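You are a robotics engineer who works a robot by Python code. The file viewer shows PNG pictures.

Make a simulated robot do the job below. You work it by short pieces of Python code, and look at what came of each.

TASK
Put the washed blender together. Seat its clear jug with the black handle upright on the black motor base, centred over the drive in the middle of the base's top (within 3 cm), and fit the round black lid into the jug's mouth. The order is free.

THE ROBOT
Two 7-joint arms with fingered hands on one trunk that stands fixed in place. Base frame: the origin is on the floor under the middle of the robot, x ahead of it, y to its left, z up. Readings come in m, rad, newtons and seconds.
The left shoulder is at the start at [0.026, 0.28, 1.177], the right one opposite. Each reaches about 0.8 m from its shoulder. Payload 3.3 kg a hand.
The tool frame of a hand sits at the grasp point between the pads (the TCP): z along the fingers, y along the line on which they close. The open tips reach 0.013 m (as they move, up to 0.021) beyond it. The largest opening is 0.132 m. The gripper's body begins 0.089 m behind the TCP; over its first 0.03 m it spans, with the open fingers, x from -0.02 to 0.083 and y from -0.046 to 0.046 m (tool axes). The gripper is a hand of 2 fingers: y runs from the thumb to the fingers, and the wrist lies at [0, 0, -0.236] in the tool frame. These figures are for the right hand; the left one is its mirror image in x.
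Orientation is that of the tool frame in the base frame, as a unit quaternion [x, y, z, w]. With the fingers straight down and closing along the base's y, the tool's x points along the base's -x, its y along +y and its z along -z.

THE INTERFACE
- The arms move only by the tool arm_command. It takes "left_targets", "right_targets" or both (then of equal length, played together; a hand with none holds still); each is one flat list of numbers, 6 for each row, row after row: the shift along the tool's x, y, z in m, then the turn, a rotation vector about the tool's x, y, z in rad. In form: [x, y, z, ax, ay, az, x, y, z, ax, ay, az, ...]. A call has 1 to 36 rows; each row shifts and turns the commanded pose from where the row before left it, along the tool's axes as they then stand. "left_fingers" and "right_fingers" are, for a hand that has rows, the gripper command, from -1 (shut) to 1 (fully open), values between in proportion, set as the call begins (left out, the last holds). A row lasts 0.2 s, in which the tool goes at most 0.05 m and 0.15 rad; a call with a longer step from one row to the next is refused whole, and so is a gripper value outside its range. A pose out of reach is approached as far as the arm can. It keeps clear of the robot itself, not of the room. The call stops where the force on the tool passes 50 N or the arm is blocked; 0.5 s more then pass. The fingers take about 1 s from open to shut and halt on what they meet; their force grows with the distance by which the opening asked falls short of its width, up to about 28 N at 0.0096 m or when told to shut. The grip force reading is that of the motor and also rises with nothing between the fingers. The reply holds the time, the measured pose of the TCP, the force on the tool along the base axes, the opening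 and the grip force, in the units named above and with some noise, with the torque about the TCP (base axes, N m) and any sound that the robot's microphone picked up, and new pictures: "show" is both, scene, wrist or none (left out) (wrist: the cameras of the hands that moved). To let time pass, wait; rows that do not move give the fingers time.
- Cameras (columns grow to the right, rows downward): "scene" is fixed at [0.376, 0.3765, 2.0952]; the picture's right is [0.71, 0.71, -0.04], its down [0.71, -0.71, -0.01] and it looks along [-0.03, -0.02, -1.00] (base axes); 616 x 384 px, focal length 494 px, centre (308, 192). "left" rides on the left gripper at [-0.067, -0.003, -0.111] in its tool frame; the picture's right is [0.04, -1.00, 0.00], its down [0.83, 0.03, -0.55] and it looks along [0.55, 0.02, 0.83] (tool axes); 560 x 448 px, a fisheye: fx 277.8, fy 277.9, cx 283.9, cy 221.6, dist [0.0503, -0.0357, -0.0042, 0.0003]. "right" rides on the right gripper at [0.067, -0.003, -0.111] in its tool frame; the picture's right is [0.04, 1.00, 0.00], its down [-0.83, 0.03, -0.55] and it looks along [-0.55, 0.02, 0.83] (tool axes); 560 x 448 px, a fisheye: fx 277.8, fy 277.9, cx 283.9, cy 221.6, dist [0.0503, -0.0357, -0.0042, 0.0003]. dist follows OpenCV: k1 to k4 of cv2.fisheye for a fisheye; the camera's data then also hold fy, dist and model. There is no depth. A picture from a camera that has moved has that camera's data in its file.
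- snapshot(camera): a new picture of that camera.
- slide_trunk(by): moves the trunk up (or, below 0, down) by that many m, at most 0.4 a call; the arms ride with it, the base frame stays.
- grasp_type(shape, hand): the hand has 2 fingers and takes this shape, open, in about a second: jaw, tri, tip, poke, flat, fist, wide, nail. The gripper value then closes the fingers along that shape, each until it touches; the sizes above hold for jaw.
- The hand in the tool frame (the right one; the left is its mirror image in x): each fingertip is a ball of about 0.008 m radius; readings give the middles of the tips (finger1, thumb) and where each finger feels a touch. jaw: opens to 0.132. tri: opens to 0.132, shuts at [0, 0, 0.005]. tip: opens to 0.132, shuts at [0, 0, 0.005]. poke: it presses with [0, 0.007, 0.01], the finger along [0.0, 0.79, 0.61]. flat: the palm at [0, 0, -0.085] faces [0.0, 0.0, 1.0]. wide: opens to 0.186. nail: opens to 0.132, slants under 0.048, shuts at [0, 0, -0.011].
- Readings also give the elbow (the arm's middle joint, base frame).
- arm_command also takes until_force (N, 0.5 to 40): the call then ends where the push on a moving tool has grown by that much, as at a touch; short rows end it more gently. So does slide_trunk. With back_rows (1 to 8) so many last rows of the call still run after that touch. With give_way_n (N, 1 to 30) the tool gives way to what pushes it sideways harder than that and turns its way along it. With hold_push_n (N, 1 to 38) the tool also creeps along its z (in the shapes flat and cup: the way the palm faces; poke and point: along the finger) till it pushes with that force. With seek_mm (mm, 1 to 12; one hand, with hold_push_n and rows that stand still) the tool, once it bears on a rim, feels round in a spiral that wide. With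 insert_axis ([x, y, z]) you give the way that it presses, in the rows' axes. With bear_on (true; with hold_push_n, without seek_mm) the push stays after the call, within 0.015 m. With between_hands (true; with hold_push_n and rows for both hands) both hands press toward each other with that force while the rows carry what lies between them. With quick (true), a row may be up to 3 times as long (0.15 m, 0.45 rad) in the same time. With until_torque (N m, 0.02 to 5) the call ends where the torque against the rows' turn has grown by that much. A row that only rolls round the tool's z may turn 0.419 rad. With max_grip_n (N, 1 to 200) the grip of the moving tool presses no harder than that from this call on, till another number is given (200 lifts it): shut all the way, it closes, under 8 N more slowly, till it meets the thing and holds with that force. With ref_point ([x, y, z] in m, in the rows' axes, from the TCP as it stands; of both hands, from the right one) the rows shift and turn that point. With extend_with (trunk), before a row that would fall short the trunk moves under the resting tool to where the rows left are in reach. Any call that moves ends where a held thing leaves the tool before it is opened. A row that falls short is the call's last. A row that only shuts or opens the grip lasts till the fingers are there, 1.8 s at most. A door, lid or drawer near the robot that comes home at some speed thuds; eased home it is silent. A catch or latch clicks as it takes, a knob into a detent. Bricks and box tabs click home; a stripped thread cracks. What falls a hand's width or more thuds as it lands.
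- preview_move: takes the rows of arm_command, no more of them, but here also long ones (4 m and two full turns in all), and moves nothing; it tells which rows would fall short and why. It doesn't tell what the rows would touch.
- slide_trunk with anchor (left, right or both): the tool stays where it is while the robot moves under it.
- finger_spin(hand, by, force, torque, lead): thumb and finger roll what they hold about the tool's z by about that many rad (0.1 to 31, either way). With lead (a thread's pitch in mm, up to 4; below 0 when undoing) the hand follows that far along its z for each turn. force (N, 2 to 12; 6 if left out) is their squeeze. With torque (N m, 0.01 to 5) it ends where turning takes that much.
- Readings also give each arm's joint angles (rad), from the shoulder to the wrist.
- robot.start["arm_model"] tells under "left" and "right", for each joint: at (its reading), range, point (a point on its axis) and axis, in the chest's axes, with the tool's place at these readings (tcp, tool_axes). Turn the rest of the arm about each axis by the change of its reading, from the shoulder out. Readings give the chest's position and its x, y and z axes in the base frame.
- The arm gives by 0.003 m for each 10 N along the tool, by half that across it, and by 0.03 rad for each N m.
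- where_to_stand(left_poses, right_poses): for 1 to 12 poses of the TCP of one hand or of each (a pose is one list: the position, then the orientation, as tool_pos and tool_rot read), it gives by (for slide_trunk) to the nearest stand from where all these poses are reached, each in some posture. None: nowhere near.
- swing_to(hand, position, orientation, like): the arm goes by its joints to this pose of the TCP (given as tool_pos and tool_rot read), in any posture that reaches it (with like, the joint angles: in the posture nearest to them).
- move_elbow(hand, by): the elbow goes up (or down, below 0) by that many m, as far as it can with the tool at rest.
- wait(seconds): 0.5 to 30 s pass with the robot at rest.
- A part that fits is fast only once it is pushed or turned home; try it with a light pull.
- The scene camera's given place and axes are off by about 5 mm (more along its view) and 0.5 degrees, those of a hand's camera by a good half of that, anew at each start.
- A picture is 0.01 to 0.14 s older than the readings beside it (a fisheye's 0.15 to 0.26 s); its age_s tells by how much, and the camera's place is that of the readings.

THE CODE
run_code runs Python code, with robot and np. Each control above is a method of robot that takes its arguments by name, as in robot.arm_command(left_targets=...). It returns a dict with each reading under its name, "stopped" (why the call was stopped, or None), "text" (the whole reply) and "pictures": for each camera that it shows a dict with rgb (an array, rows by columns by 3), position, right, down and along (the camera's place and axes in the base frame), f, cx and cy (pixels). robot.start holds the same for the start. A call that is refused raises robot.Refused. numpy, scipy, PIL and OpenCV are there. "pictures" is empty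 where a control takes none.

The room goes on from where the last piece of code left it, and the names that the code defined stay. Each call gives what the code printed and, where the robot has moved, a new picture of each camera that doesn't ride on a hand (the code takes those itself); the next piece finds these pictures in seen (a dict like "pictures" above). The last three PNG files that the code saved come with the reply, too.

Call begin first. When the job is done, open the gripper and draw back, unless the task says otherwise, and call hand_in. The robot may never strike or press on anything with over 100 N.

Request:
begin()

```text
The code runs in /workdir/runs/start0.
clock: 0.0
left_tool_pos: [0.3888, 0.4162, 1.2837]
left_tool_rot: [0.0, 1.0, 0.0, 0.0]
left_force: [0.1, -0.4, 1.0]
left_ft_torque: [0.01, -0.01, 0.01]
left_gripper_width: 0.1317
left_grip_force: 0.0
left_shape: jaw
left_fingertips: [[-0.0005, 0.0737, 0.0057], [0.0004, -0.075, 0.0047]]
left_joint angles: [2.625, -0.028, 2.552, 0.824, -0.85, 1.995, -2.882]
left_elbow: [0.1989, 0.2876, 1.4141]
right_tool_pos: [0.0207, -0.2931, 0.3914]
right_tool_rot: [0.627, 0.779, 0.019, 0.024]
right_force: [-0.2, 0.7, -0.7]
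right_ft_torque: [0.02, -0.01, 0.01]
right_gripper_width: 0.1315
right_grip_force: 0.1
right_shape: jaw
right_fingertips: [[0.0001, 0.0739, 0.0052], [0.0002, -0.0744, 0.0042]]
right_joint angles: [-0.298, 0.086, -0.202, 0.621, 0.0, -0.22, 0.002]
right_elbow: [-0.0392, -0.2982, 0.8938]
trunk travel left (down, up): [-0.458, 0.303]
chest position: [0.0084, -0.0009, 1.1768]
chest axes: [[0.9995, 0.0, -0.0325], [0.0, 1.0, -0.0003], [0.0325, 0.0003, 0.9995]]
at 0 s; pictures: scene
```

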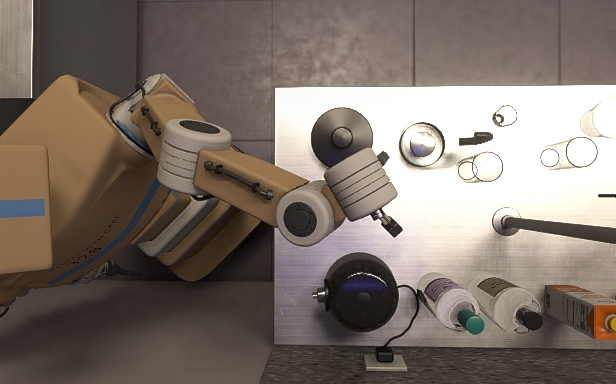

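```python
import numpy as np, cv2
from PIL import Image
print(robot.start.keys())
print(robot.start['arm_model'])
def save(p,name,sc=2):
    im=Image.fromarray(p['rgb']); im=im.resize((im.width*sc,im.height*sc),Image.LANCZOS); im.save(name)
r=robot.snapshot(camera='scene'); ps=r['pictures']['scene']; save(ps,'s.png',2)
print({k:v for k,v in ps.items() if k!='rgb'})
r=robot.snapshot(camera='left'); pl=r['pictures']['left']; save(pl,'l.png',2)
print({k:v for k,v in pl.items() if k!='rgb'})
print(r['text'])
```

```text
dict_keys(['stopped', 'text', 'clock', 'left_tool_pos', 'left_tool_rot', 'left_force', 'left_ft_torque', 'left_gripper_width', 'left_grip_force', 'left_shape', 'left_fingertips', 'left_joint angles', 'left_elbow', 'right_tool_pos', 'right_tool_rot', 'right_force', 'right_ft_torque', 'right_gripper_width', 'right_grip_force', 'right_shape', 'right_fingertips', 'right_joint angles', 'right_elbow', 'trunk travel left (down, up)', 'chest position', 'chest axes', 'pictures', 'arm_model'])
{'left': {'at': [2.62567, -0.0274, 2.55132, 0.8231, -0.84928, 1.99543, -2.88241], 'range': [[-1.15192, 2.96706], [-0.40143, 2.56563], [-2.56563, 2.56563], [0.03491, 2.51327], [-1.46608, 1.46608], [-2.00713, 2.00713], [-3.00197, 3.00197]], 'point': [[0.0178, 0.2138, 0.0009], [0.0178, 0.2799, 0.001], [0.0608, 0.2775, 0.077], [0.1817, 0.2876, 0.2432], [0.3501, 0.3534, 0.3288], [0.3656, 0.4157, 0.3585], [0.3675, 0.4157, 0.3035]], 'axis': [[0.0, -1.0, -0.0003], [-0.8708, -0.0001, 0.4917], [-0.4915, 0.0277, -0.8704], [-0.4735, 0.8304, 0.2938], [0.1366, 0.3987, -0.9069], [-0.9661, 0.2562, -0.0328], [-0.0341, -0.0005, 0.9994]], 'slides': [False, False, False, False, False, False, False], 'tcp': [0.3737, 0.4158, 0.1223], 'tool_axes': [[-0.9994, -0.0001, -0.0341], [-0.0001, 1.0, 0.0005],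 [0.0341, 0.0005, -0.9994]]}, 'right': {'at': [-0.29932, 0.0857, -0.20228, 0.62081, -0.00017, -0.21904, 0.00227], 'range': [[-1.15192, 2.96706], [-0.40143, 2.56563], [-2.56563, 2.56563], [0.03491, 2.51327], [-1.46608, 1.46608], [-2.00713, 2.00713], [-3.00197, 3.00197]], 'point': [[0.0179, -0.2145, 0.0008], [0.0179, -0.2805, 0.0008], [-0.0077, -0.288, -0.0824], [-0.0408, -0.2997, -0.2852], [-0.0068, -0.2964, -0.4823], [0.0147, -0.293, -0.5496], [0.02, -0.293, -0.6044]], 'axis': [[0.0, -1.0, -0.0003], [-0.9561, -0.0001, 0.2931], [-0.2921, -0.0853, -0.9526], [0.2167, -0.976, 0.021], [-0.9276, -0.2125, -0.3073], [0.2167, -0.976, 0.0207], [0.0955, 0.0001, -0.9954]], 'slides': [False, False, False, False, False, False, False], 'tcp': [0.0373, -0.293, -0.7849], 'tool_axes': [[-0.2145, 0.9765, -0.0205], [0.9721, 0.2154, 0.0933], [0.0955, 0.0001, -0.9954]]}}
{'position': array([0.376 , 0.3765, 2.0952]), 'right': array([ 0.7066,  0.7066, -0.0397]), 'down': array([ 0.7069, -0.7073, -0.0058]), 'along': array([-0.0322, -0.0239, -0.9992]), 'f': 494.2, 'cx': 308.0, 'cy': 192.0, 'age_s': 0.093}
{'position': array([0.4545, 0.4131, 1.3955]), 'right': array([-4.060e-02, -9.992e-01, -2.000e-04]), 'down': array([-0.832 ,  0.0336,  0.5538]), 'along': array([-0.5533,  0.0226, -0.8327]), 'f': 277.8, 'cx': 283.9, 'cy': 221.6, 'fy': 277.9, 'dist': array([ 0.0503, -0.0357, -0.0042,  0.0003]), 'model': 'fisheye', 'age_s': 0.258}
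taken
at 0 s; pictures: s.png, l.png
```

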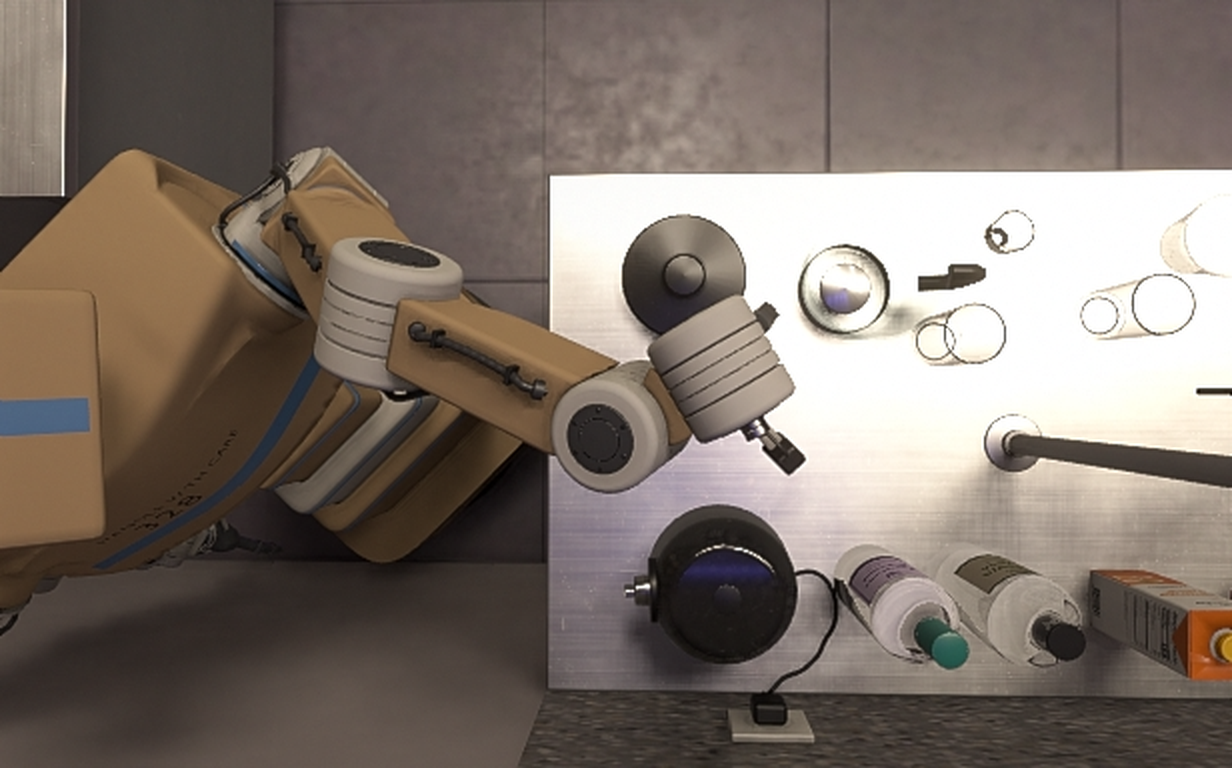

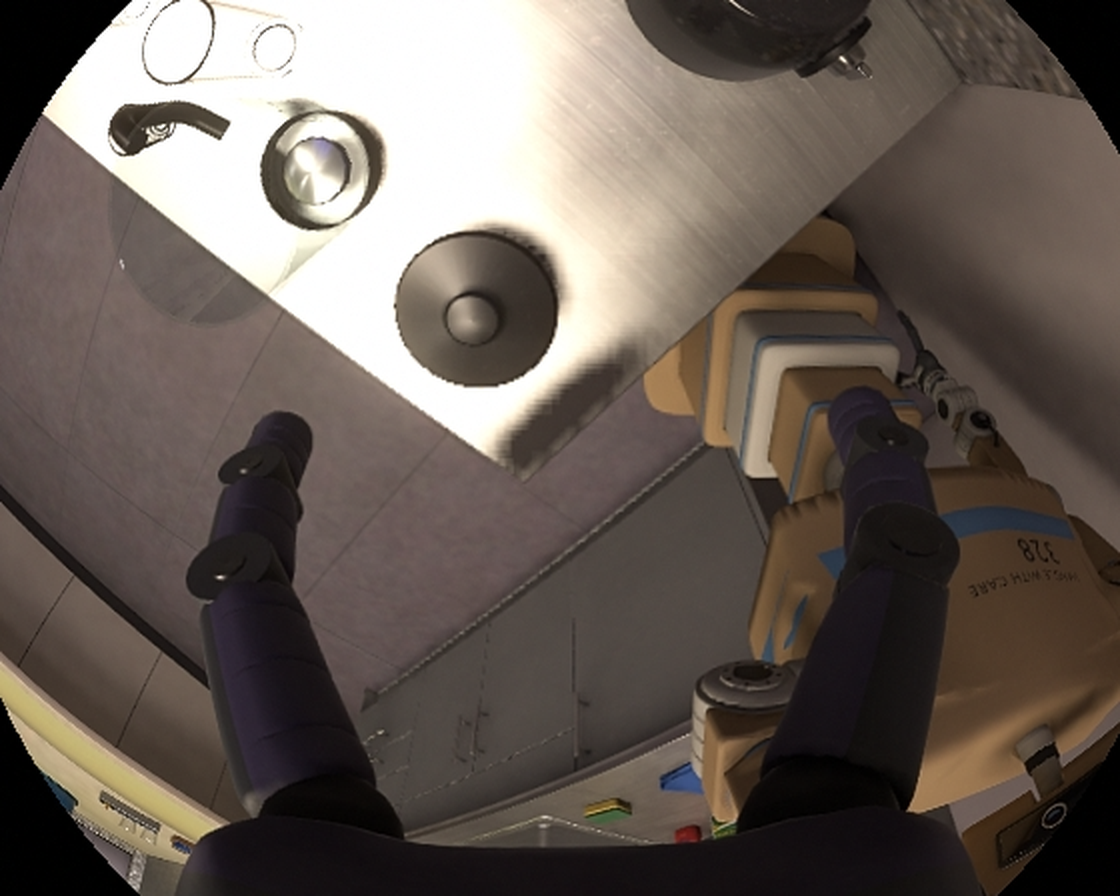

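```python
from scipy.spatial.transform import Rotation as R
def ray(p,u,v):
    x=(u-p['cx'])/p['f']; y=(v-p['cy'])/p.get('fy',p['f'])
    if p.get('model')=='fisheye':
        td=np.hypot(x,y); k=p['dist']; t=td
        for _ in range(20):
            f=t*(1+k[0]*t**2+k[1]*t**4+k[2]*t**6+k[3]*t**8)-td
            df=1+3*k[0]*t**2+5*k[1]*t**4+7*k[2]*t**6+9*k[3]*t**8
            t-=f/df
        s=np.sin(t)/max(td,1e-9); c=np.array([x*s,y*s,np.cos(t)])
    else: c=np.array([x,y,1.])
    d=c[0]*p['right']+c[1]*p['down']+c[2]*p['along']
    return np.array(p['position']),d/np.linalg.norm(d)
def proj(p,X):
    X=np.atleast_2d(X)-p['position']
    c=np.stack([X@p['right'],X@p['down'],X@p['along']],1)
    if p.get('model')=='fisheye':
        r=np.hypot(c[:,0],c[:,1]); t=np.arctan2(r,c[:,2]); k=p['dist']
        td=t*(1+k[0]*t**2+k[1]*t**4+k[2]*t**6+k[3]*t**8)
        x=c[:,0]/r*td; y=c[:,1]/r*td
    else: x=c[:,0]/c[:,2]; y=c[:,1]/c[:,2]
    return np.stack([x*p['f']+p['cx'],y*p.get('fy',p['f'])+p['cy']],1)
def tri(*obs):
    A=np.zeros((3,3));b=np.zeros(3);rs=[]
    for p,u,v in obs:
        o,d=ray(p,u,v);M=np.eye(3)-np.outer(d,d);A+=M;b+=M@o;rs.append((o,M))
    X=np.linalg.solve(A,b)
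    return X.round(4),[round(float(np.linalg.norm(M@(X-o))),4) for o,M in rs]
def onz(p,u,v,z):
    o,d=ray(p,u,v);return o+d*(z-o[2])/d[2]
def crop(p,box,name,sc=5,gamma=1,img=None):
    a=p['rgb'] if img is None else img
    a=(255*(a/255.)**gamma).astype(np.uint8)
    im=Image.fromarray(a).crop(box); im.resize((im.width*sc,im.height*sc),Image.BICUBIC).save(name)
print('knob',tri((ps,342,137),(pl,235.5,160)))
print('corner',tri((ps,275,87.5),(pl,262,241)))
print('corner2',tri((ps,274,345),(pl,481,42)))
print('jug bottom',tri((ps,422,144),(pl,158,85)))
print('dial',tri((ps,313,295),(pl,435,37)))
crop(ps,(380,80,560,210),'a.png',6,4)
crop(pl,(20,0,220,180),'b.png',5,3)
crop(ps,(300,230,440,380),'c.png',6,0.6)
```

```text
knob (array([0.3086, 0.4904, 1.0053]), [0.0014, 0.0014])
corner (array([0.1128, 0.4691, 0.9498]), [0.0023, 0.0023])
corner2 (array([0.5328, 0.0252, 0.8906]), [0.0097, 0.0097])
jug bottom (array([0.439 , 0.6018, 0.9909]), [0.0056, 0.0056])
dial (array([0.5033, 0.1977, 1.0029]), [0.0061, 0.0061])
at 0 s; pictures: a.png, b.png, c.png
```

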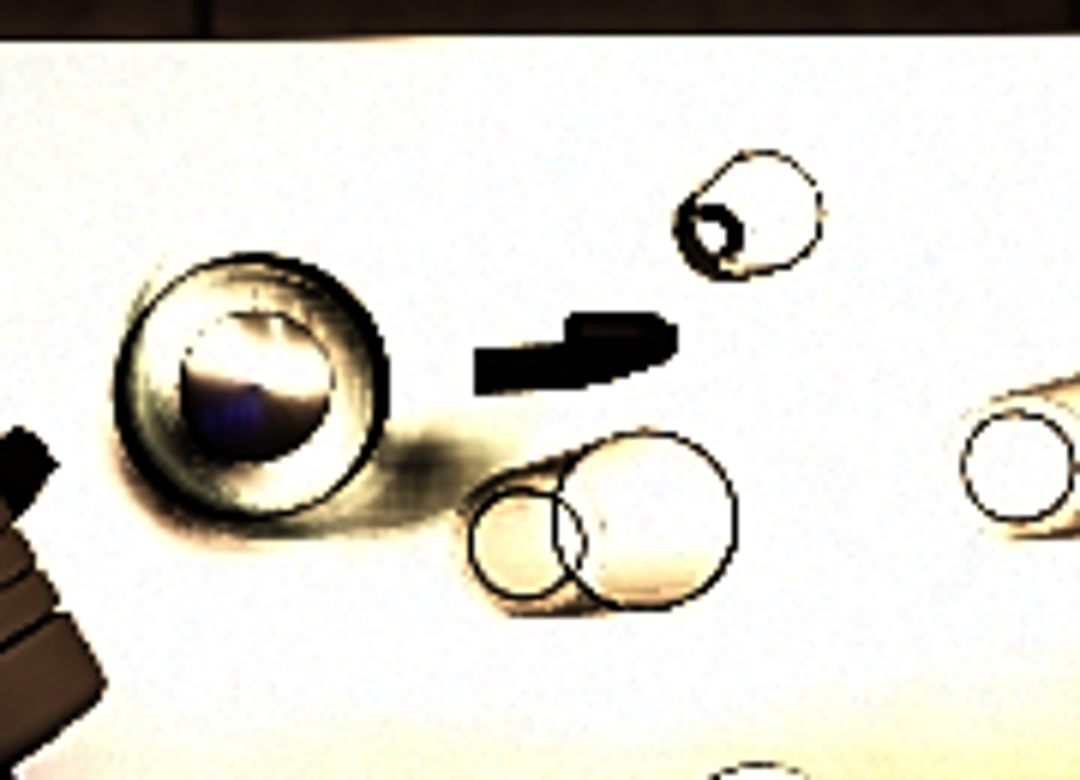

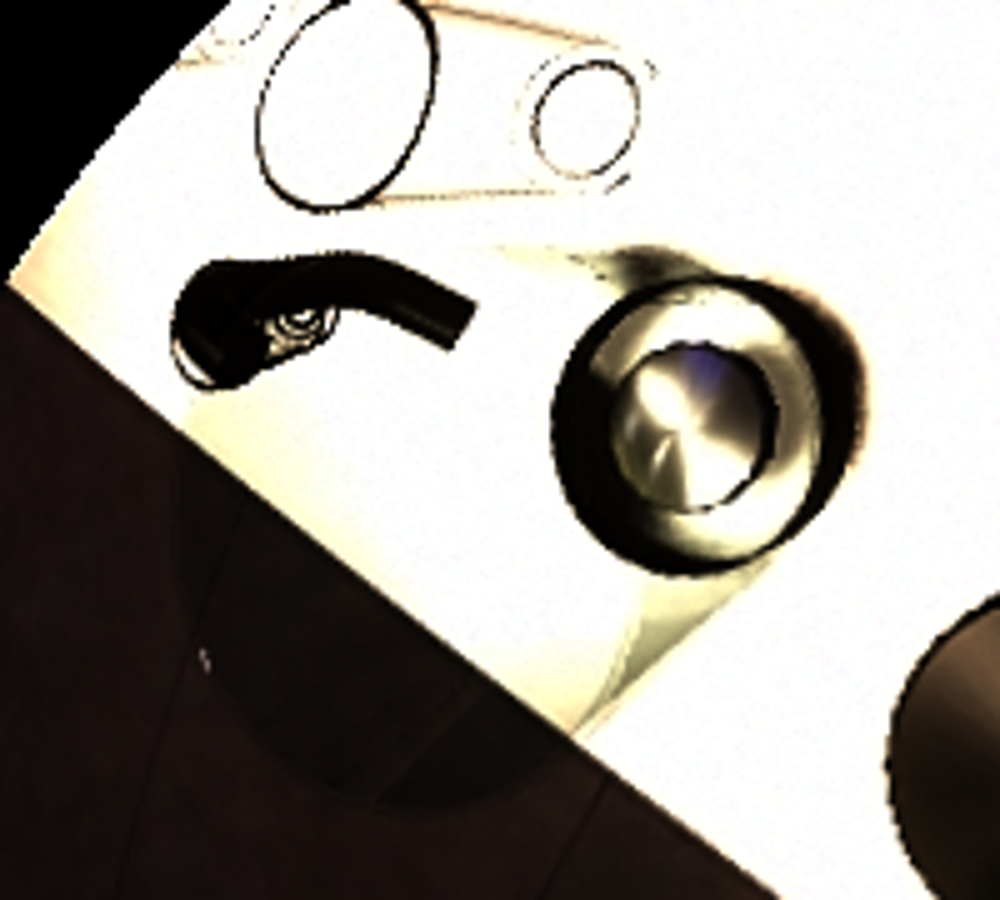

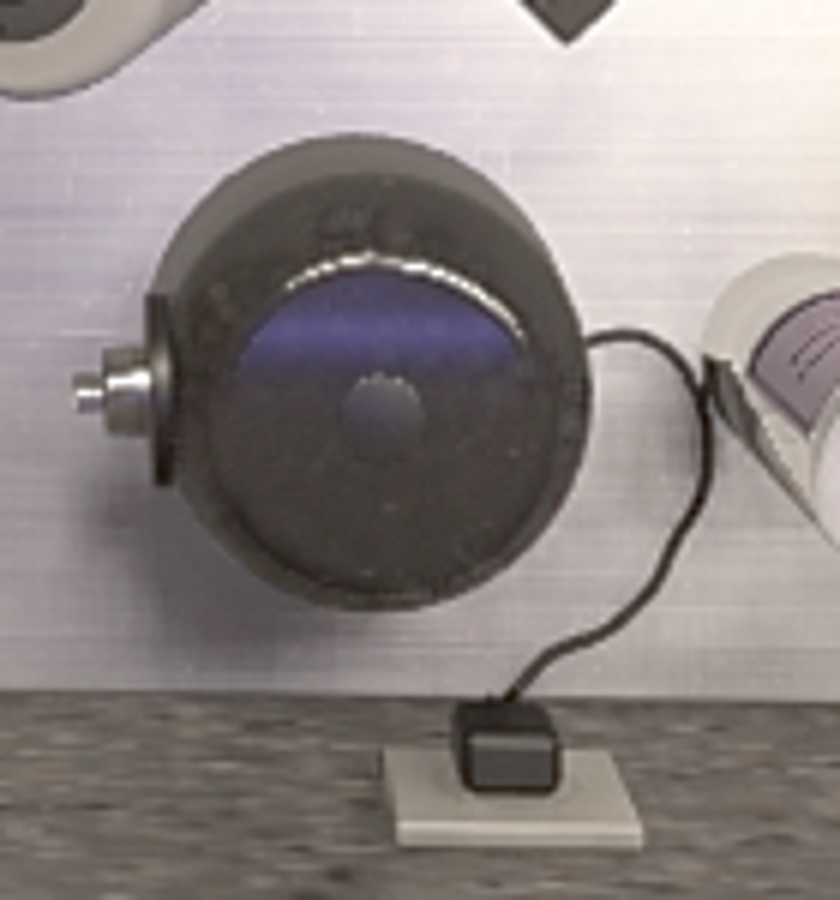

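```python
S={'r':robot.start}
def upd(r):
    S['r']=r; return r
def pose(h='left'):
    r=S['r']; return np.array(r[h+'_tool_pos']),R.from_quat(r[h+'_tool_rot'])
def rows_to(p0,R0,p1,R1,step=0.03,rs=0.1,n=None):
    rv=(R0.inv()*R1).as_rotvec()
    if n is None: n=max(1,int(np.ceil(max(np.linalg.norm(p1-p0)/step,np.linalg.norm(rv)/rs))))
    rows=[];Rc=R0
    for i in range(n):
        rows.append(list(Rc.inv().apply((p1-p0)/n))+list(rv/n)); Rc=Rc*R.from_rotvec(rv/n)
    return rows
def flat(rows): return [float(x) for r in rows for x in r]
def brief(r,h='left'):
    print('t',r['clock'],'stop',r['stopped'],'pos',r[h+'_tool_pos'],'rot',r[h+'_tool_rot'],'F',r[h+'_force'],'T',r[h+'_ft_torque'],'w',r[h+'_gripper_width'],'g',r[h+'_grip_force'],'elb',r[h+'_elbow'],'J',r[h+'_joint angles'],'chest',r['chest position'])
    for l in r['text'].split('\n'):
        if any(k in l.lower() for k in ['sound','heard','short','touch','microph']): print('   >>',l)
def move(p1,R1=None,h='left',step=0.03,rs=0.1,**kw):
    p0,R0=pose(h)
    if R1 is None: R1=R0
    rows=rows_to(p0,R0,np.array(p1,float),R1,step,rs)
    for i in range(0,len(rows),36):
        r=upd(robot.arm_command(**{h+'_targets':flat(rows[i:i+36])},**kw))
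        if r['stopped']: break
    brief(r,h); return r
def prev(p1,R1=None,h='left'):
    p0,R0=pose(h)
    if R1 is None: R1=R0
    rows=rows_to(p0,R0,np.array(p1,float),R1,0.04,0.14)
    if len(rows)>36: rows=rows_to(p0,R0,np.array(p1,float),R1,n=36)
    print(robot.preview_move(**{h+'_targets':flat(rows)})['text'])
def ori(z,xhint):
    z=np.array(z,float);z/=np.linalg.norm(z);x=np.array(xhint,float);x-=z*(x@z);x/=np.linalg.norm(x)
    return R.from_matrix(np.stack([x,np.cross(z,x),z],1))
P={}
def snap(name,cam='left',sc=2,gamma=1):
    robot.wait(seconds=0.5)
    p=robot.snapshot(camera=cam)['pictures'][cam]; P[name]=p
    crop(p,(0,0,p['rgb'].shape[1],p['rgb'].shape[0]),name+'.png',sc,gamma); return p
P['s0']=ps;P['l0']=pl
r=upd(robot.slide_trunk(by=0.15)); print(r['text'])
U=np.array([1,1,0])/2**.5; V=np.array([1,-1,0])/2**.5; Z=np.array([0,0,1.])
R1=ori(U*np.sin(1.0)-Z*np.cos(1.0),-Z)
prev([0.38,0.42,1.43],R1)
```

```text
clock: 2.4
left_tool_pos: [0.3889, 0.4155, 1.4348]
left_tool_rot: [0.0, 1.0, 0.0, -0.001]
left_force: [-0.4, 0.5, -0.1]
left_ft_torque: [0.03, -0.02, 0.0]
left_gripper_width: 0.1317
left_grip_force: 0.0
left_shape: jaw
left_fingertips: [[-0.0005, 0.0737, 0.0057], [0.0004, -0.075, 0.0047]]
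left_joint angles: [2.585, -0.016, 2.56, 0.787, -0.813, 2.002, -2.838]
left_elbow: [0.1929, 0.2928, 1.5598]
right_tool_pos: [0.0215, -0.2925, 0.5388]
right_tool_rot: [0.627, 0.779, 0.019, 0.024]
right_force: [0.4, -0.5, 0.0]
right_ft_torque: [0.01, 0.0, -0.02]
right_gripper_width: 0.1315
right_grip_force: 0.0
right_shape: jaw
right_fingertips: [[0.0001, 0.0739, 0.0052], [0.0002, -0.0744, 0.0042]]
right_joint angles: [-0.319, 0.079, -0.18, 0.627, -0.005, -0.234, -0.021]
right_elbow: [-0.0464, -0.3002, 1.0402]
trunk travel left (down, up): [-0.608, 0.153]
chest position: [0.0029, 0.0002, 1.325]
chest axes: [[1.0, 0.0, -0.0061], [0.0, 1.0, -0.0003], [0.0061, 0.0003, 1.0]]
left hand would fall short: row 2, 3, 4, 5, 6, 7, 8, 9 (row 2: joint 3, 7 at its end (1 is at the shoulder); short by 0.002 m and 0.14 rad; the last pose is in reach with the trunk moved by 0.1 m; with extend_with the robot looks for a place from which the rows are in reach)
left fingertips at the last pose, as now bent (base frame): [[0.329, 0.476, 1.428], [0.434, 0.371, 1.429]]
at 2 s; pictures: scene
```

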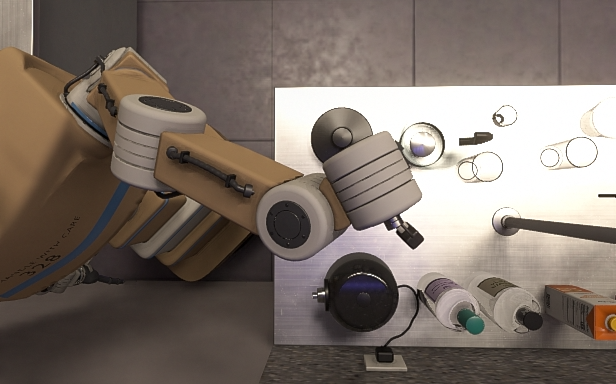

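```python
from scipy.optimize import least_squares
AM=robot.start['arm_model']
def fk(q,h='left',chest=None,axes=None):
    m=AM[h]; Rm=np.eye(3); t=np.zeros(3); pts=[]
    for i in range(7):
        a=np.array(m['axis'][i]);a=a/np.linalg.norm(a);p=np.array(m['point'][i])
        pts.append(Rm@p+t)
        Ri=R.from_rotvec(a*(q[i]-m['at'][i])).as_matrix()
        t=t+Rm@(p-Ri@p); Rm=Rm@Ri
    c=np.array(S['r']['chest position']) if chest is None else np.array(chest)
    A=np.array(S['r']['chest axes']).T if axes is None else axes
    tcp=c+A@(Rm@np.array(m['tcp'])+t); Rt=A@Rm@np.array(m['tool_axes']).T
    return tcp,Rt,c+np.array(pts)@A.T
print(fk(S['r']['left_joint angles']))
def ik(p,Rt,q0,h='left',chest=None,w=0.003):
    lo,hi=np.array(AM[h]['range']).T; q0=np.clip(q0,lo+.03,hi-.03)
    def f(q):
        a,b,_=fk(q,h,chest)
        return np.r_[a-p,0.3*(R.from_matrix(b)*Rt.inv()).as_rotvec(),w*(q-q0)]
    s=least_squares(f,q0,bounds=(lo+.02,hi-.02),max_nfev=60)
    return s.x,np.linalg.norm(s.fun[:6])
p=snap('l1')
print('knob',tri((ps,342,137),(pl,235.5,160)))
```

```text
(array([0.38593343, 0.41588538, 1.43604975]), array([[-9.99999326e-01,  9.45606175e-04,  9.35052189e-04],
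       [ 9.27046835e-04,  9.99999631e-01,  4.41105213e-04],
       [-9.34592059e-04,  4.45114137e-04, -9.99999825e-01]]), array([[0.02070549, 0.21400027, 1.32572728],
       [0.02070936, 0.2801003 , 1.32580736],
       [0.06722789, 0.2787187 , 1.3997341 ],
       [0.19581303, 0.2909903 , 1.55991558],
       [0.36644079, 0.35449663, 1.64280137],
       [0.38567298, 0.41580035, 1.67239286],
       [0.38574653, 0.41579608, 1.61735908]]))
knob (array([0.3086, 0.4904, 1.0053]), [0.0014, 0.0014])
at 3 s; pictures: scene, l1.png
```

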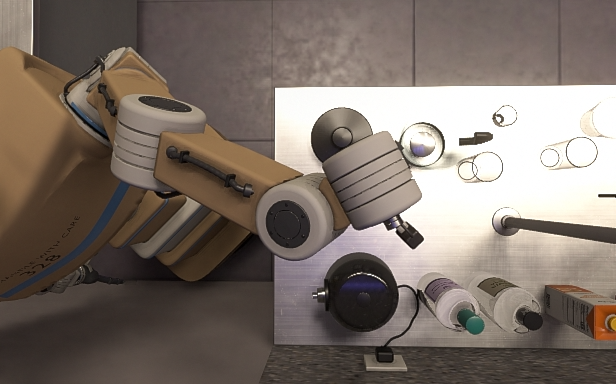

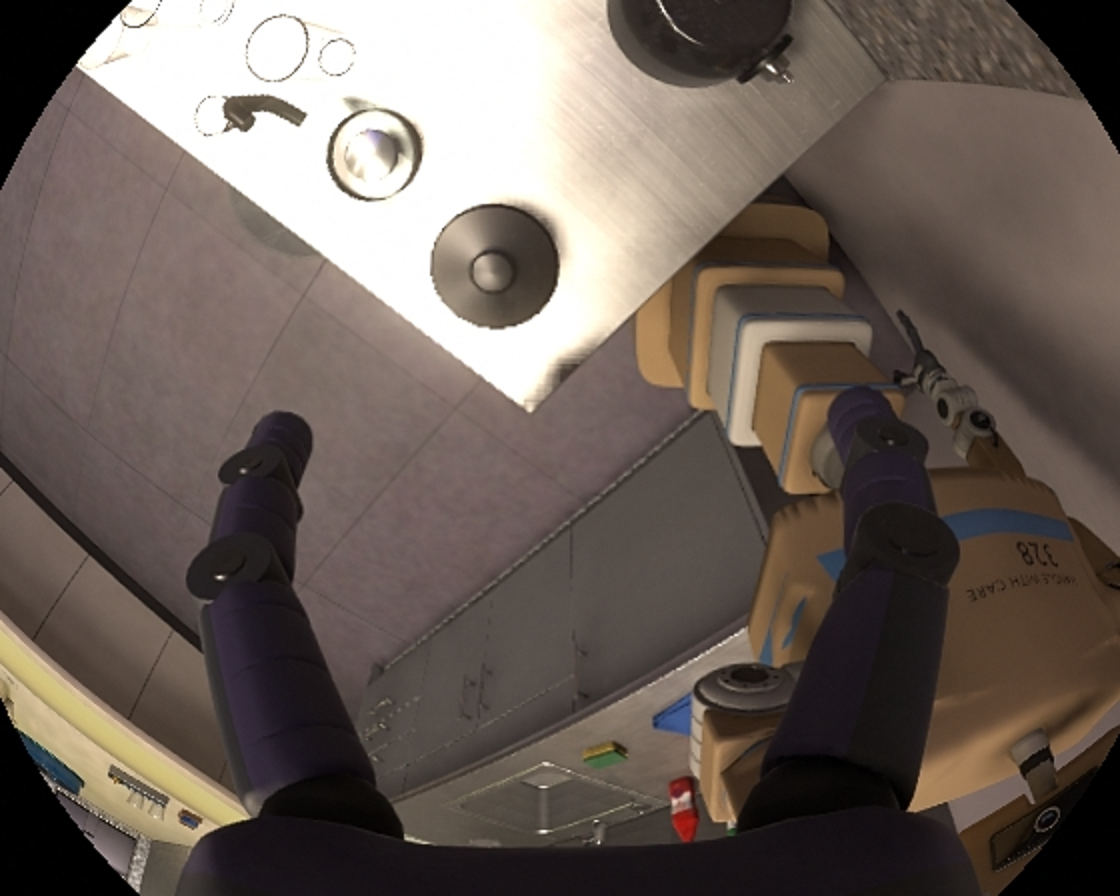

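```python
l1=P['l1']
print('knob',tri((pl,235.5,160),(l1,246,136)),tri((ps,342,137),(pl,235.5,160),(l1,246,136)))
print('corner',tri((pl,262,241),(l1,265.5,206)),tri((ps,275,87.5),(pl,262,241),(l1,265.5,206)))
print('corner2',tri((pl,481,42),(l1,443,39.5)))
print('jug bottom',tri((pl,158,85),(l1,186,77)),tri((ps,422,144),(pl,158,85),(l1,186,77)))
print('dial',tri((pl,435,37),(l1,395,39)),tri((ps,313,295),(pl,435,37),(l1,395,39)))
print('handle low',tri((pl,112.5,65),(l1,151,60)),tri((ps,459.5,142),(pl,112.5,65),(l1,151,60)))
print('handle top',tri((pl,61,74),(l1,121,63)),tri((ps,474.5,136),(pl,61,74),(l1,121,63)))
rng=np.random.default_rng(0)
def postures(p,Rt,n=25,h='left',chest=None):
    lo,hi=np.array(AM[h]['range']).T;out=[]
    for i in range(n):
        q,e=ik(np.array(p),Rt,lo+(hi-lo)*(0.15+0.7*rng.random(7)),h,chest,w=0.001)
        if e<0.002: out.append(q)
    out.sort(key=lambda q:-np.minimum(q-lo,hi-q).min())
    for q in out[:8]:
        _,_,pts=fk(q,h,chest);print(q.round(2),'marg',np.minimum(q-lo,hi-q).min().round(2),'elb',pts[3].round(2),'wr',pts[5].round(2))
    return out
o=postures([0.42,0.45,1.38],ori(U*np.sin(1.2)-Z*np.cos(1.2),-Z))
```

```text
knob (array([0.2924, 0.5002, 0.9613]), [0.0004, 0.0004]) (array([0.3081, 0.4908, 1.009 ]), [0.0021, 0.0021, 0.003])
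corner (array([0.0934, 0.4745, 0.9243]), [0.0003, 0.0003]) (array([0.1127, 0.4697, 0.9525]), [0.0031, 0.0024, 0.0029])
corner2 (array([0.5217, 0.0383, 0.906 ]), [0.0008, 0.0008])
jug bottom (array([0.4324, 0.6167, 0.9529]), [0.0004, 0.0004]) (array([0.4374, 0.6008, 0.9956]), [0.0068, 0.0048, 0.0032])
dial (array([0.4955, 0.2078, 1.0202]), [0.0002, 0.0002]) (array([0.5011, 0.1991, 1.0037]), [0.0083, 0.0041, 0.0046])
handle low (array([0.4823, 0.676 , 0.9857]), [0.0003, 0.0003]) (array([0.4853, 0.6559, 1.0232]), [0.0104, 0.0066, 0.005])
handle top (array([0.484 , 0.6673, 1.1197]), [0.0002, 0.0002]) (array([0.4869, 0.6558, 1.1352]), [0.0084, 0.0047, 0.0045])
[ 2.93  0.39 -2.54  2.27 -1.45 -0.17 -1.01] marg 0.02 elb [0.1  0.38 1.59] wr [0.26 0.29 1.47]
at 3 s; pictures: none, as the robot has not moved
```

```python
def dirv(a): return np.array([np.cos(np.radians(a)),np.sin(np.radians(a)),0])
def down(a): return ori(-Z,dirv(a))   # tool x (camera looks that way) at azimuth a
def side(a,pitch=0): return ori(dirv(a)*np.cos(np.radians(pitch))-Z*np.sin(np.radians(pitch)),-Z*np.cos(np.radians(pitch))-dirv(a)*np.sin(np.radians(pitch)))
for ch in [1.325,1.45]:
  print('CHEST',ch)
  for nm,p,Rt in [('jug side',[0.432,0.617,1.08],side(40)),('base side',[0.57,0.285,1.25],side(0)),('lid',[0.295,0.5,0.96],down(200)),('lid on jug',[0.432,0.617,1.2],down(200)),('view',[0.40,0.55,1.27],side(30,30))]:
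    print(nm); o=postures(p,Rt,n=12,chest=[0.003,0,ch])
```

```text
CHEST 1.325
jug side
[ 0.02 -0.02  0.7   1.84 -0.   -0.27  1.54] marg 0.38 elb [0.05 0.29 1.03] wr [0.25 0.47 1.08]
[ 0.03 -0.03  0.71  1.84 -0.01 -0.27  1.54] marg 0.38 elb [0.05 0.29 1.03] wr [0.25 0.47 1.08]
[ 0.1  -0.1   0.82  1.84 -0.12 -0.28  1.47] marg 0.31 elb [0.07 0.27 1.04] wr [0.25 0.47 1.08]
[ 0.17 -0.16  0.93  1.84 -0.23 -0.28  1.41] marg 0.25 elb [0.08 0.26 1.04] wr [0.25 0.47 1.08]
[ 0.29 -0.23  1.12  1.83 -0.4  -0.31  1.31] marg 0.17 elb [0.12 0.24 1.05] wr [0.25 0.47 1.08]
[ 0.6  -0.31  1.56  1.81 -0.74 -0.4   1.1 ] marg 0.09 elb [0.18 0.22 1.09] wr [0.25 0.46 1.08]
[ 0.22  1.13 -1.09  1.71  1.38 -0.74  2.39] marg 0.09 elb [0.06 0.53 1.19] wr [0.25 0.47 1.08]
[ 1.53  0.92 -2.52  1.69 -1.45 -1.77 -0.72] marg 0.02 elb [0.21 0.5  1.29] wr [0.25 0.47 1.08]
base side
[ 1.02  0.93 -1.36  2.11  0.75 -0.99  2.35] marg 0.4 elb [0.19 0.5  1.23] wr [0.33 0.28 1.25]
[ 0.75  0.84 -0.99  2.12  0.62 -0.95  2.21] marg 0.4 elb [0.18 0.48 1.18] wr [0.33 0.28 1.25]
[ 0.55  0.69 -0.67  2.12  0.47 -0.93  2.07] marg 0.39 elb [0.16 0.45 1.14] wr [0.33 0.28 1.25]
[ 0.41  0.45 -0.37  2.13  0.28 -0.9   1.89] marg 0.39 elb [0.15 0.4  1.09] wr [0.33 0.28 1.25]
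[ 0.34 -0.07  0.09  2.13 -0.1  -0.89  1.55] marg 0.33 elb [0.14 0.26 1.06] wr [0.33 0.28 1.25]
[ 0.4  -0.38  0.37  2.12 -0.33 -0.91  1.34] marg 0.02 elb [0.15 0.18 1.08] wr [0.33 0.28 1.25]
lid
[-0.82  2.13  0.1   1.86 -0.71  0.15 -2.17] marg 0.33 elb [0.15 0.53 1.41] wr [0.29 0.5  1.2 ]
[-0.83  2.35 -0.16  1.88 -0.37  0.21 -2.04] marg 0.22 elb [0.19 0.49 1.44] wr [0.29 0.5  1.2 ]
lid on jug
[-0.98  2.48 -0.45  0.52  0.66  1.48 -1.35] marg 0.09 elb [0.22 0.47 1.43] wr [0.43 0.62 1.44]
[-0.93  2.52 -0.48  0.63  0.49  1.43 -1.49] marg 0.04 elb [0.22 0.46 1.44] wr [0.43 0.62 1.44]
[-0.9   2.55 -0.47  0.69  0.34  1.41 -1.63] marg 0.02 elb [0.22 0.45 1.45] wr [0.43 0.62 1.44]
[ 1.69  0.62 -0.36  0.2   0.82 -1.99  0.5 ] marg 0.02 elb [0.26 0.44 1.38] wr [0.43 0.62 1.44]
[ 1.69  0.62 -0.36  0.2   0.82 -1.99  0.5 ] marg 0.02 elb [0.26 0.44 1.38] wr [0.43 0.62 1.44]
[ 1.69  0.62 -0.36  0.2   0.82 -1.99  0.5 ] marg 0.02 elb [0.26 0.44 1.38] wr [0.43 0.62 1.44]
[ 1.8   0.76  0.06  0.05 -0.78 -1.88  1.94] marg 0.02 elb [0.22 0.48 1.4 ] wr [0.43 0.62 1.44]
[ 1.8   0.76  0.06  0.05 -0.78 -1.88  1.94] marg 0.02 elb [0.22 0.48 1.4 ] wr [0.43 0.62 1.44]
view
[ 0.27  1.95  0.05  2.33 -1.22 -0.51 -1.89] marg 0.18 elb [0.02 0.55 1.44] wr [0.22 0.45 1.39]
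[ 0.25  2.15 -0.12  2.34 -0.96 -0.5  -1.88] marg 0.17 elb [0.01 0.52 1.49] wr [0.22 0.45 1.39]
[ 0.22  2.27 -0.2   2.34 -0.8  -0.49 -1.87] marg 0.17 elb [0.01 0.51 1.51] wr [0.22 0.45 1.39]
[ 0.15  2.46 -0.33  2.34 -0.55 -0.48 -1.85] marg 0.1 elb [0.02 0.47 1.55] wr [0.22 0.45 1.39]
[ 2.13 -0.19  1.48  2.33  1.45 -0.52 -1.71] marg 0.02 elb [0.27 0.25 1.48] wr [0.22 0.45 1.39]
[ 0.11  2.55 -0.38  2.34 -0.43 -0.48 -1.84] marg 0.02 elb [0.02 0.45 1.56] wr [0.22 0.45 1.39]
CHEST 1.45
jug side
[-0.08  0.33  0.08  1.29  0.61  0.09  2.04] marg 0.73 elb [0.02 0.38 1.17] wr [0.25 0.47 1.08]
[-0.08  0.33  0.09  1.29  0.6   0.09  2.04] marg 0.73 elb [0.02 0.38 1.17] wr [0.25 0.47 1.08]
[0.01 0.05 0.61 1.34 0.09 0.2  1.62] marg 0.45 elb [0.05 0.31 1.16] wr [0.25 0.47 1.08]
[ 0.72 -0.09  2.15  1.14 -1.12 -0.3   0.56] marg 0.31 elb [0.2  0.28 1.22] wr [0.25 0.47 1.08]
[ 0.71 -0.09  2.13  1.14 -1.11 -0.29  0.57] marg 0.31 elb [0.2  0.28 1.22] wr [0.25 0.47 1.08]
[ 0.42 -0.17  1.52  1.26 -0.73  0.03  0.96] marg 0.23 elb [0.14 0.26 1.18] wr [0.25 0.47 1.08]
[ 0.27  0.81 -1.27  1.07  1.28 -0.59  2.78] marg 0.19 elb [0.09 0.47 1.24] wr [0.25 0.47 1.08]
[ 0.82  0.8  -2.47  1.02  1.36 -1.27 -2.98] marg 0.02 elb [0.16 0.48 1.29] wr [0.25 0.47 1.08]
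base side
[ 0.12  0.18 -0.17  1.9   0.17 -0.44  1.7 ] marg 0.59 elb [0.08 0.33 1.17] wr [0.33 0.28 1.25]
[ 0.87  0.81 -1.61  1.83  1.07 -0.7   2.31] marg 0.39 elb [0.19 0.47 1.31] wr [0.33 0.28 1.25]
[ 0.1  -0.02  0.04  1.9  -0.04 -0.43  1.57] marg 0.39 elb [0.08 0.28 1.16] wr [0.33 0.28 1.25]
[ 0.1  -0.03  0.06  1.9  -0.06 -0.43  1.56] marg 0.37 elb [0.08 0.27 1.16] wr [0.33 0.28 1.25]
[ 0.11 -0.07  0.1   1.9  -0.1  -0.43  1.53] marg 0.33 elb [0.08 0.26 1.16] wr [0.33 0.28 1.25]
[ 0.19 -0.38  0.46  1.89 -0.43 -0.47  1.32] marg 0.02 elb [0.1  0.18 1.19] wr [0.33 0.28 1.25]
lid
[ 1.39  0.12  2.19  1.49  0.96 -0.13 -1.27] marg 0.37 elb [0.3  0.34 1.38] wr [0.3 0.5 1.2]
[ 1.42  1.13 -2.24  1.52 -0.76 -0.03 -2.39] marg 0.33 elb [0.16 0.53 1.41] wr [0.29 0.5  1.2 ]
[ 1.24  0.03  1.93  1.43  1.18 -0.29 -1.12] marg 0.29 elb [0.29 0.32 1.34] wr [0.3 0.5 1.2]
[ 0.14  0.13  0.62  1.58  0.12 -1.77  1.17] marg 0.23 elb [0.08 0.33 1.17] wr [0.29 0.5  1.2 ]
[ 0.13  0.18  0.48  1.56  0.51 -1.78  0.92] marg 0.22 elb [0.08 0.35 1.17] wr [0.29 0.5  1.2 ]
[ 0.23  0.08  0.89  1.55 -0.62 -1.79  1.64] marg 0.22 elb [0.1  0.33 1.17] wr [0.29 0.5  1.2 ]
[ 0.14  0.23  0.37  1.52  0.79 -1.8   0.73] marg 0.21 elb [0.09 0.36 1.18] wr [0.3 0.5 1.2]
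[ 0.17  0.28  0.27  1.46  1.07 -1.83  0.54] marg 0.18 elb [0.09 0.37 1.18] wr [0.3 0.5 1.2]
lid on jug
[-1.08  2.5  -0.19  0.85 -0.22  1.09 -2.08] marg 0.07 elb [0.24 0.46 1.53] wr [0.43 0.62 1.44]
[-1.08  2.51 -0.25  0.86 -0.11  1.09 -2.  ] marg 0.06 elb [0.24 0.46 1.53] wr [0.43 0.62 1.44]
[-1.1   2.53 -0.42  0.85  0.27  1.09 -1.7 ] marg 0.04 elb [0.24 0.46 1.53] wr [0.43 0.62 1.44]
[-1.13  2.53 -0.5   0.79  0.49  1.09 -1.52] marg 0.02 elb [0.24 0.46 1.52] wr [0.43 0.62 1.44]
[ 1.92  0.65  2.55  0.63  0.86  1.08 -1.21] marg 0.02 elb [0.24 0.47 1.5 ] wr [0.43 0.62 1.44]
[ 1.92  0.65  2.55  0.63  0.86  1.08 -1.21] marg 0.02 elb [0.24 0.47 1.5 ] wr [0.43 0.62 1.44]
[ 1.5   0.8   0.06  0.05 -1.   -1.58  2.13] marg 0.02 elb [0.22 0.49 1.46] wr [0.43 0.62 1.44]
[-1.13  2.53 -0.5   0.79  0.49  1.09 -1.53] marg 0.02 elb [0.24 0.46 1.52] wr [0.43 0.62 1.44]
view
[-0.74  1.42  0.83  2.34 -1.11 -0.95 -2.27] marg 0.18 elb [0.02 0.57 1.42] wr [0.22 0.45 1.39]
[ 0.17  0.37  0.31  2.34  1.02 -1.6   0.88] marg 0.17 elb [0.09 0.39 1.19] wr [0.22 0.45 1.39]
[ 1.25  1.68 -1.29  2.34 -0.94 -0.94 -2.25] marg 0.17 elb [0.02 0.57 1.46] wr [0.22 0.45 1.39]
[ 0.19  0.3   0.37  2.34  0.9  -1.59  0.9 ] marg 0.17 elb [0.1  0.38 1.18] wr [0.22 0.45 1.39]
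[ 0.88  1.69 -0.97  2.34 -0.88 -0.94 -2.24] marg 0.17 elb [0.02 0.57 1.47] wr [0.22 0.45 1.39]
[ 0.33  1.79 -0.54  2.34 -0.73 -0.93 -2.22] marg 0.17 elb [0.03 0.57 1.5 ] wr [0.22 0.45 1.39]
[ 0.32  1.79 -0.54  2.34 -0.72 -0.93 -2.22] marg 0.17 elb [0.03 0.57 1.51] wr [0.22 0.45 1.39]
[ 0.06  1.93 -0.42  2.34 -0.54 -0.93 -2.19] marg 0.17 elb [0.04 0.56 1.54] wr [0.22 0.45 1.39]
at 3 s; pictures: none, as the robot has not moved
```

```python
r=upd(robot.slide_trunk(by=0.14)); brief(r)
q0=np.array(r['left_joint angles'])
for p,Rt in [([0.50,0.50,1.42],side(25,10)),([0.45,0.55,1.40],side(30,20)),([0.55,0.45,1.45],side(20,0))]:
    q,e=ik(np.array(p),Rt,np.array([0.3,0.3,0.1,1.8,0.3,-0.8,1.5])); print(p,q.round(2),e)
    for s in np.linspace(0,1,9):
        a,b,pts=fk(q0+(q-q0)*s); print('  ',a.round(2),pts[3].round(2),pts[5].round(2))
```

```text
t 5.2 stop None pos [0.3889, 0.4163, 1.5739] rot [0.0, 1.0, 0.0, -0.001] F [1.1, -0.3, -0.5] T [-0.01, 0.04, -0.01] w 0.1317 g 0.0 elb [0.194, 0.2904, 1.7046] J [2.58, -0.016, 2.564, 0.792, -0.82, 1.997, -2.841] chest [0.0027, 0.0016, 1.4659]
[0.5, 0.5, 1.42] [ 0.44  0.27  0.25  2.24  0.28 -1.35  1.44] 8.325180678442825e-05
   [0.39 0.42 1.58] [0.2  0.29 1.7 ] [0.39 0.42 1.81]
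   [0.34 0.58 1.49] [0.25 0.31 1.65] [0.43 0.49 1.69]
   [0.27 0.71 1.49] [0.28 0.32 1.59] [0.41 0.55 1.59]
   [0.22 0.78 1.55] [0.3  0.34 1.52] [0.37 0.59 1.53]
   [0.23 0.81 1.61] [0.31 0.35 1.45] [0.32 0.61 1.51]
   [0.29 0.78 1.66] [0.29 0.35 1.39] [0.29 0.59 1.52]
   [0.38 0.72 1.65] [0.26 0.36 1.32] [0.29 0.54 1.52]
   [0.47 0.62 1.56] [0.22 0.36 1.27] [0.29 0.47 1.51]
   [0.5  0.5  1.42] [0.16 0.37 1.23] [0.29 0.4  1.46]
[0.45, 0.55, 1.4] [ 0.46  0.35  0.38  2.28  0.38 -1.62  1.31] 7.670825537139086e-05
   [0.39 0.42 1.58] [0.2  0.29 1.7 ] [0.39 0.42 1.81]
   [0.34 0.59 1.49] [0.25 0.31 1.65] [0.43 0.49 1.69]
   [0.27 0.72 1.48] [0.28 0.33 1.59] [0.41 0.56 1.58]
   [0.23 0.8  1.52] [0.3  0.34 1.52] [0.36 0.61 1.52]
   [0.23 0.84 1.57] [0.3  0.36 1.45] [0.3  0.62 1.5 ]
   [0.27 0.82 1.61] [0.29 0.37 1.39] [0.26 0.61 1.51]
   [0.35 0.77 1.6 ] [0.26 0.38 1.33] [0.25 0.57 1.52]
   [0.42 0.67 1.53] [0.22 0.39 1.28] [0.26 0.51 1.51]
   [0.45 0.55 1.4 ] [0.16 0.39 1.24] [0.26 0.44 1.48]
[0.55, 0.45, 1.45] [ 0.48  0.28  0.07  2.13  0.33 -1.08  1.5 ] 3.110185133731988e-05
   [0.39 0.42 1.58] [0.2  0.29 1.7 ] [0.39 0.42 1.81]
   [0.34 0.58 1.5 ] [0.25 0.31 1.65] [0.43 0.49 1.7 ]
   [0.26 0.7  1.51] [0.28 0.32 1.59] [0.41 0.55 1.61]
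   [0.22 0.77 1.57] [0.3  0.34 1.53] [0.37 0.59 1.56]
   [0.23 0.78 1.65] [0.31 0.35 1.46] [0.33 0.6  1.54]
   [0.3  0.75 1.7 ] [0.3  0.35 1.4 ] [0.32 0.58 1.55]
   [0.41 0.68 1.7 ] [0.27 0.36 1.33] [0.32 0.52 1.54]
   [0.51 0.58 1.61] [0.23 0.36 1.28] [0.33 0.45 1.51]
   [0.55 0.45 1.45] [0.17 0.36 1.23] [0.33 0.37 1.45]
at 5 s; pictures: scene
```

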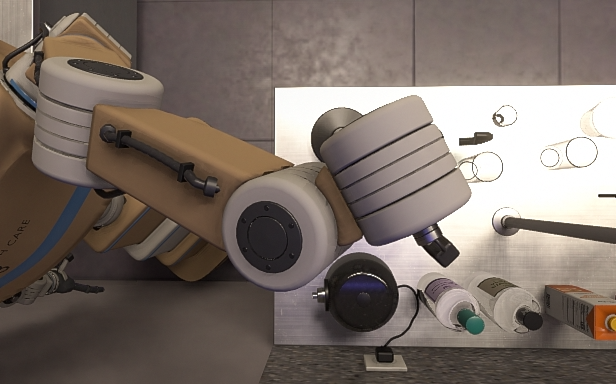

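```python
snap('l2')
qn,e=ik(np.array([0.50,0.50,1.42]),side(25,10),np.array([0.3,0.3,0.1,1.8,0.3,-0.8,1.5]))
def swingq(q,h='left'):
    a,b,_=fk(q,h)
    r=upd(robot.swing_to(hand=h,position=[float(x) for x in a],orientation=[float(x) for x in R.from_matrix(b).as_quat()],like=[float(x) for x in q])); brief(r,h); return r
swingq(q0+(qn-q0)*0.35)
snap('l3');
```

```text
t 8.4 stop None pos [0.229, 0.7722, 1.5341] rot [-0.441, 0.565, 0.698, -0.01] F [0.3, -0.5, 0.7] T [0.04, -0.02, -0.01] w 0.1317 g 0.0 elb [0.2989, 0.3326, 1.5337] J [1.82, 0.075, 1.717, 1.321, -0.37, 0.82, -1.309] chest [0.0025, 0.0018, 1.4661]
at 9 s; pictures: scene, l2.png, l3.png
```

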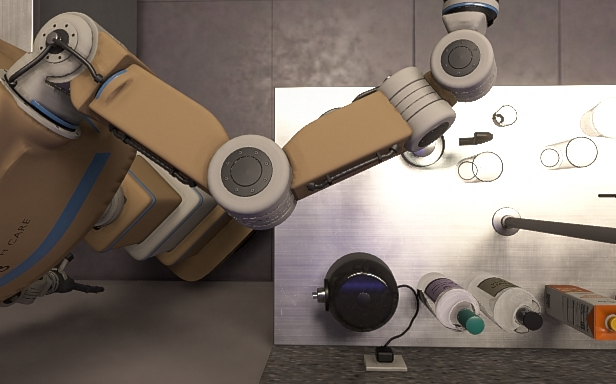

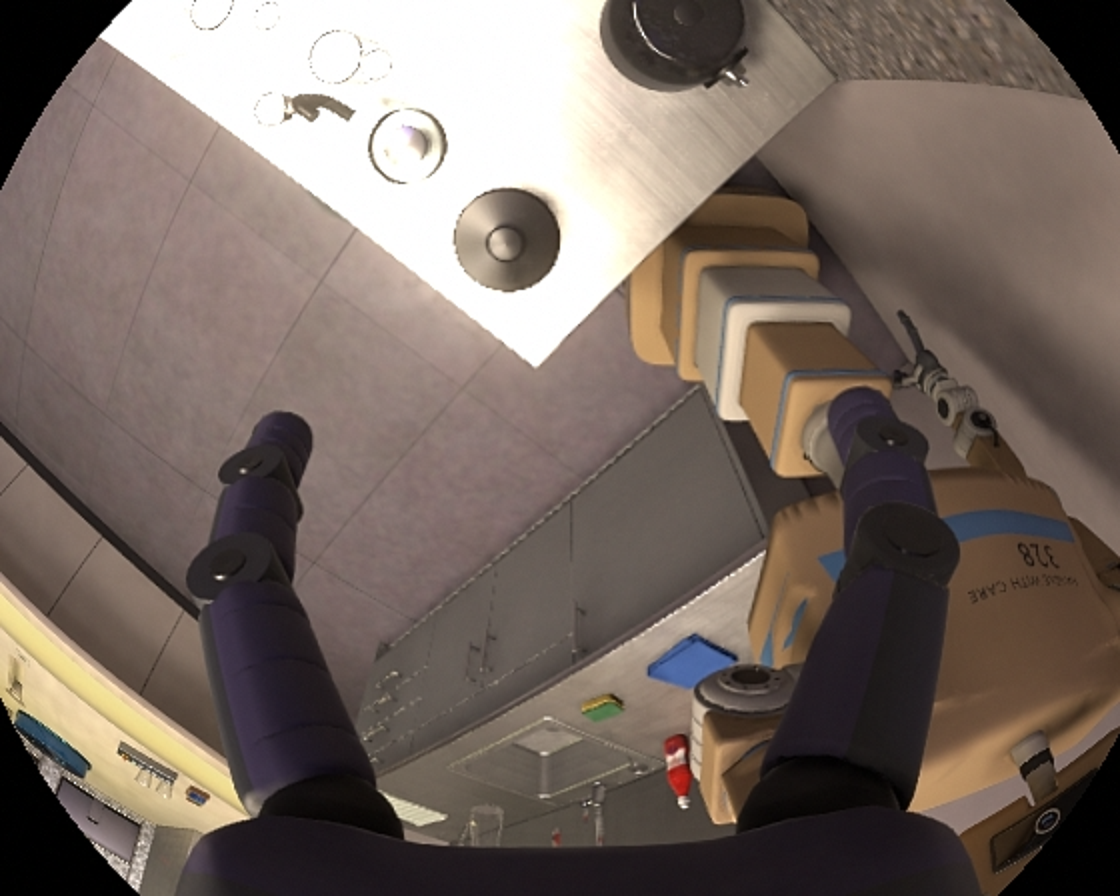

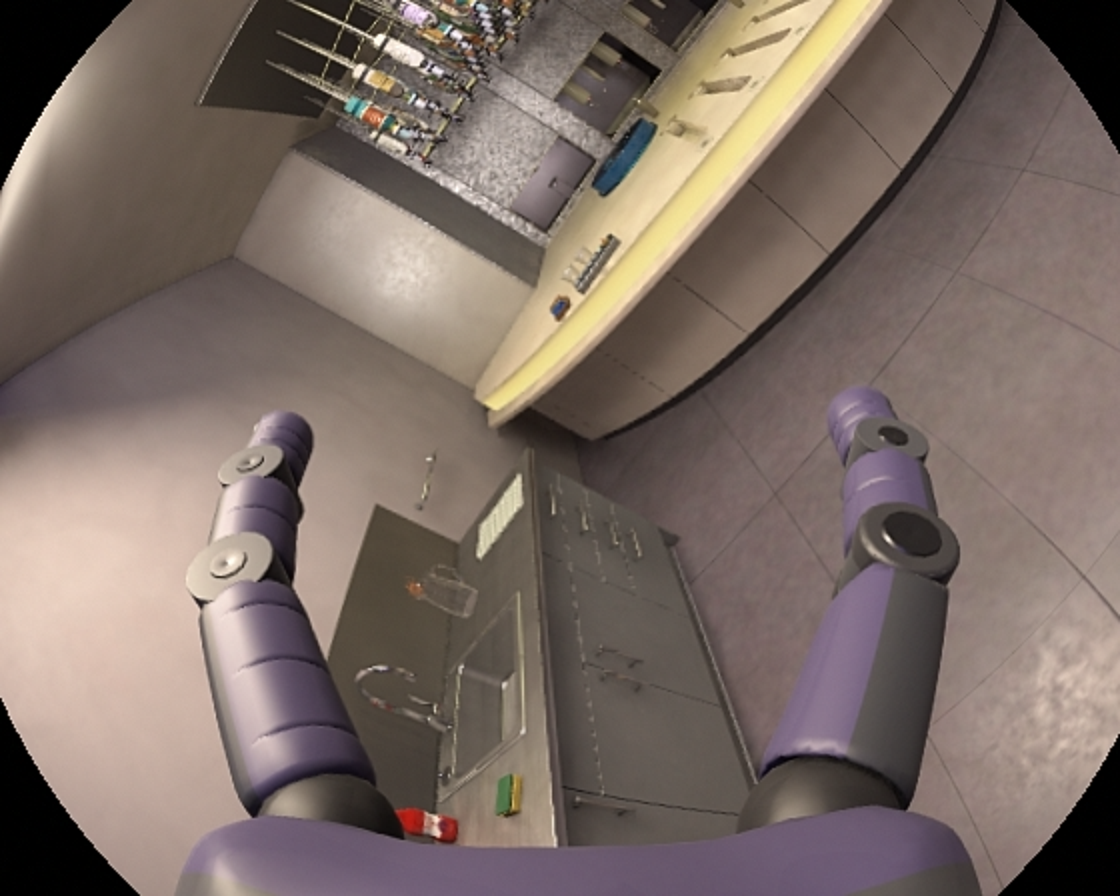

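```python
swingq(q0+(qn-q0)*0.7)
snap('l4')
```

```text
t 10.7 stop None pos [0.3444, 0.7483, 1.6571] rot [-0.165, 0.439, 0.692, 0.549] F [1.1, 0.4, -0.2] T [0.01, -0.02, 0.02] w 0.1317 g 0.0 elb [0.3091, 0.3062, 1.4951] J [1.67, -0.005, 1.618, 1.784, -0.696, -0.475, -0.307] chest [0.0024, 0.0016, 1.4665]
at 11 s; pictures: scene, l4.png
```

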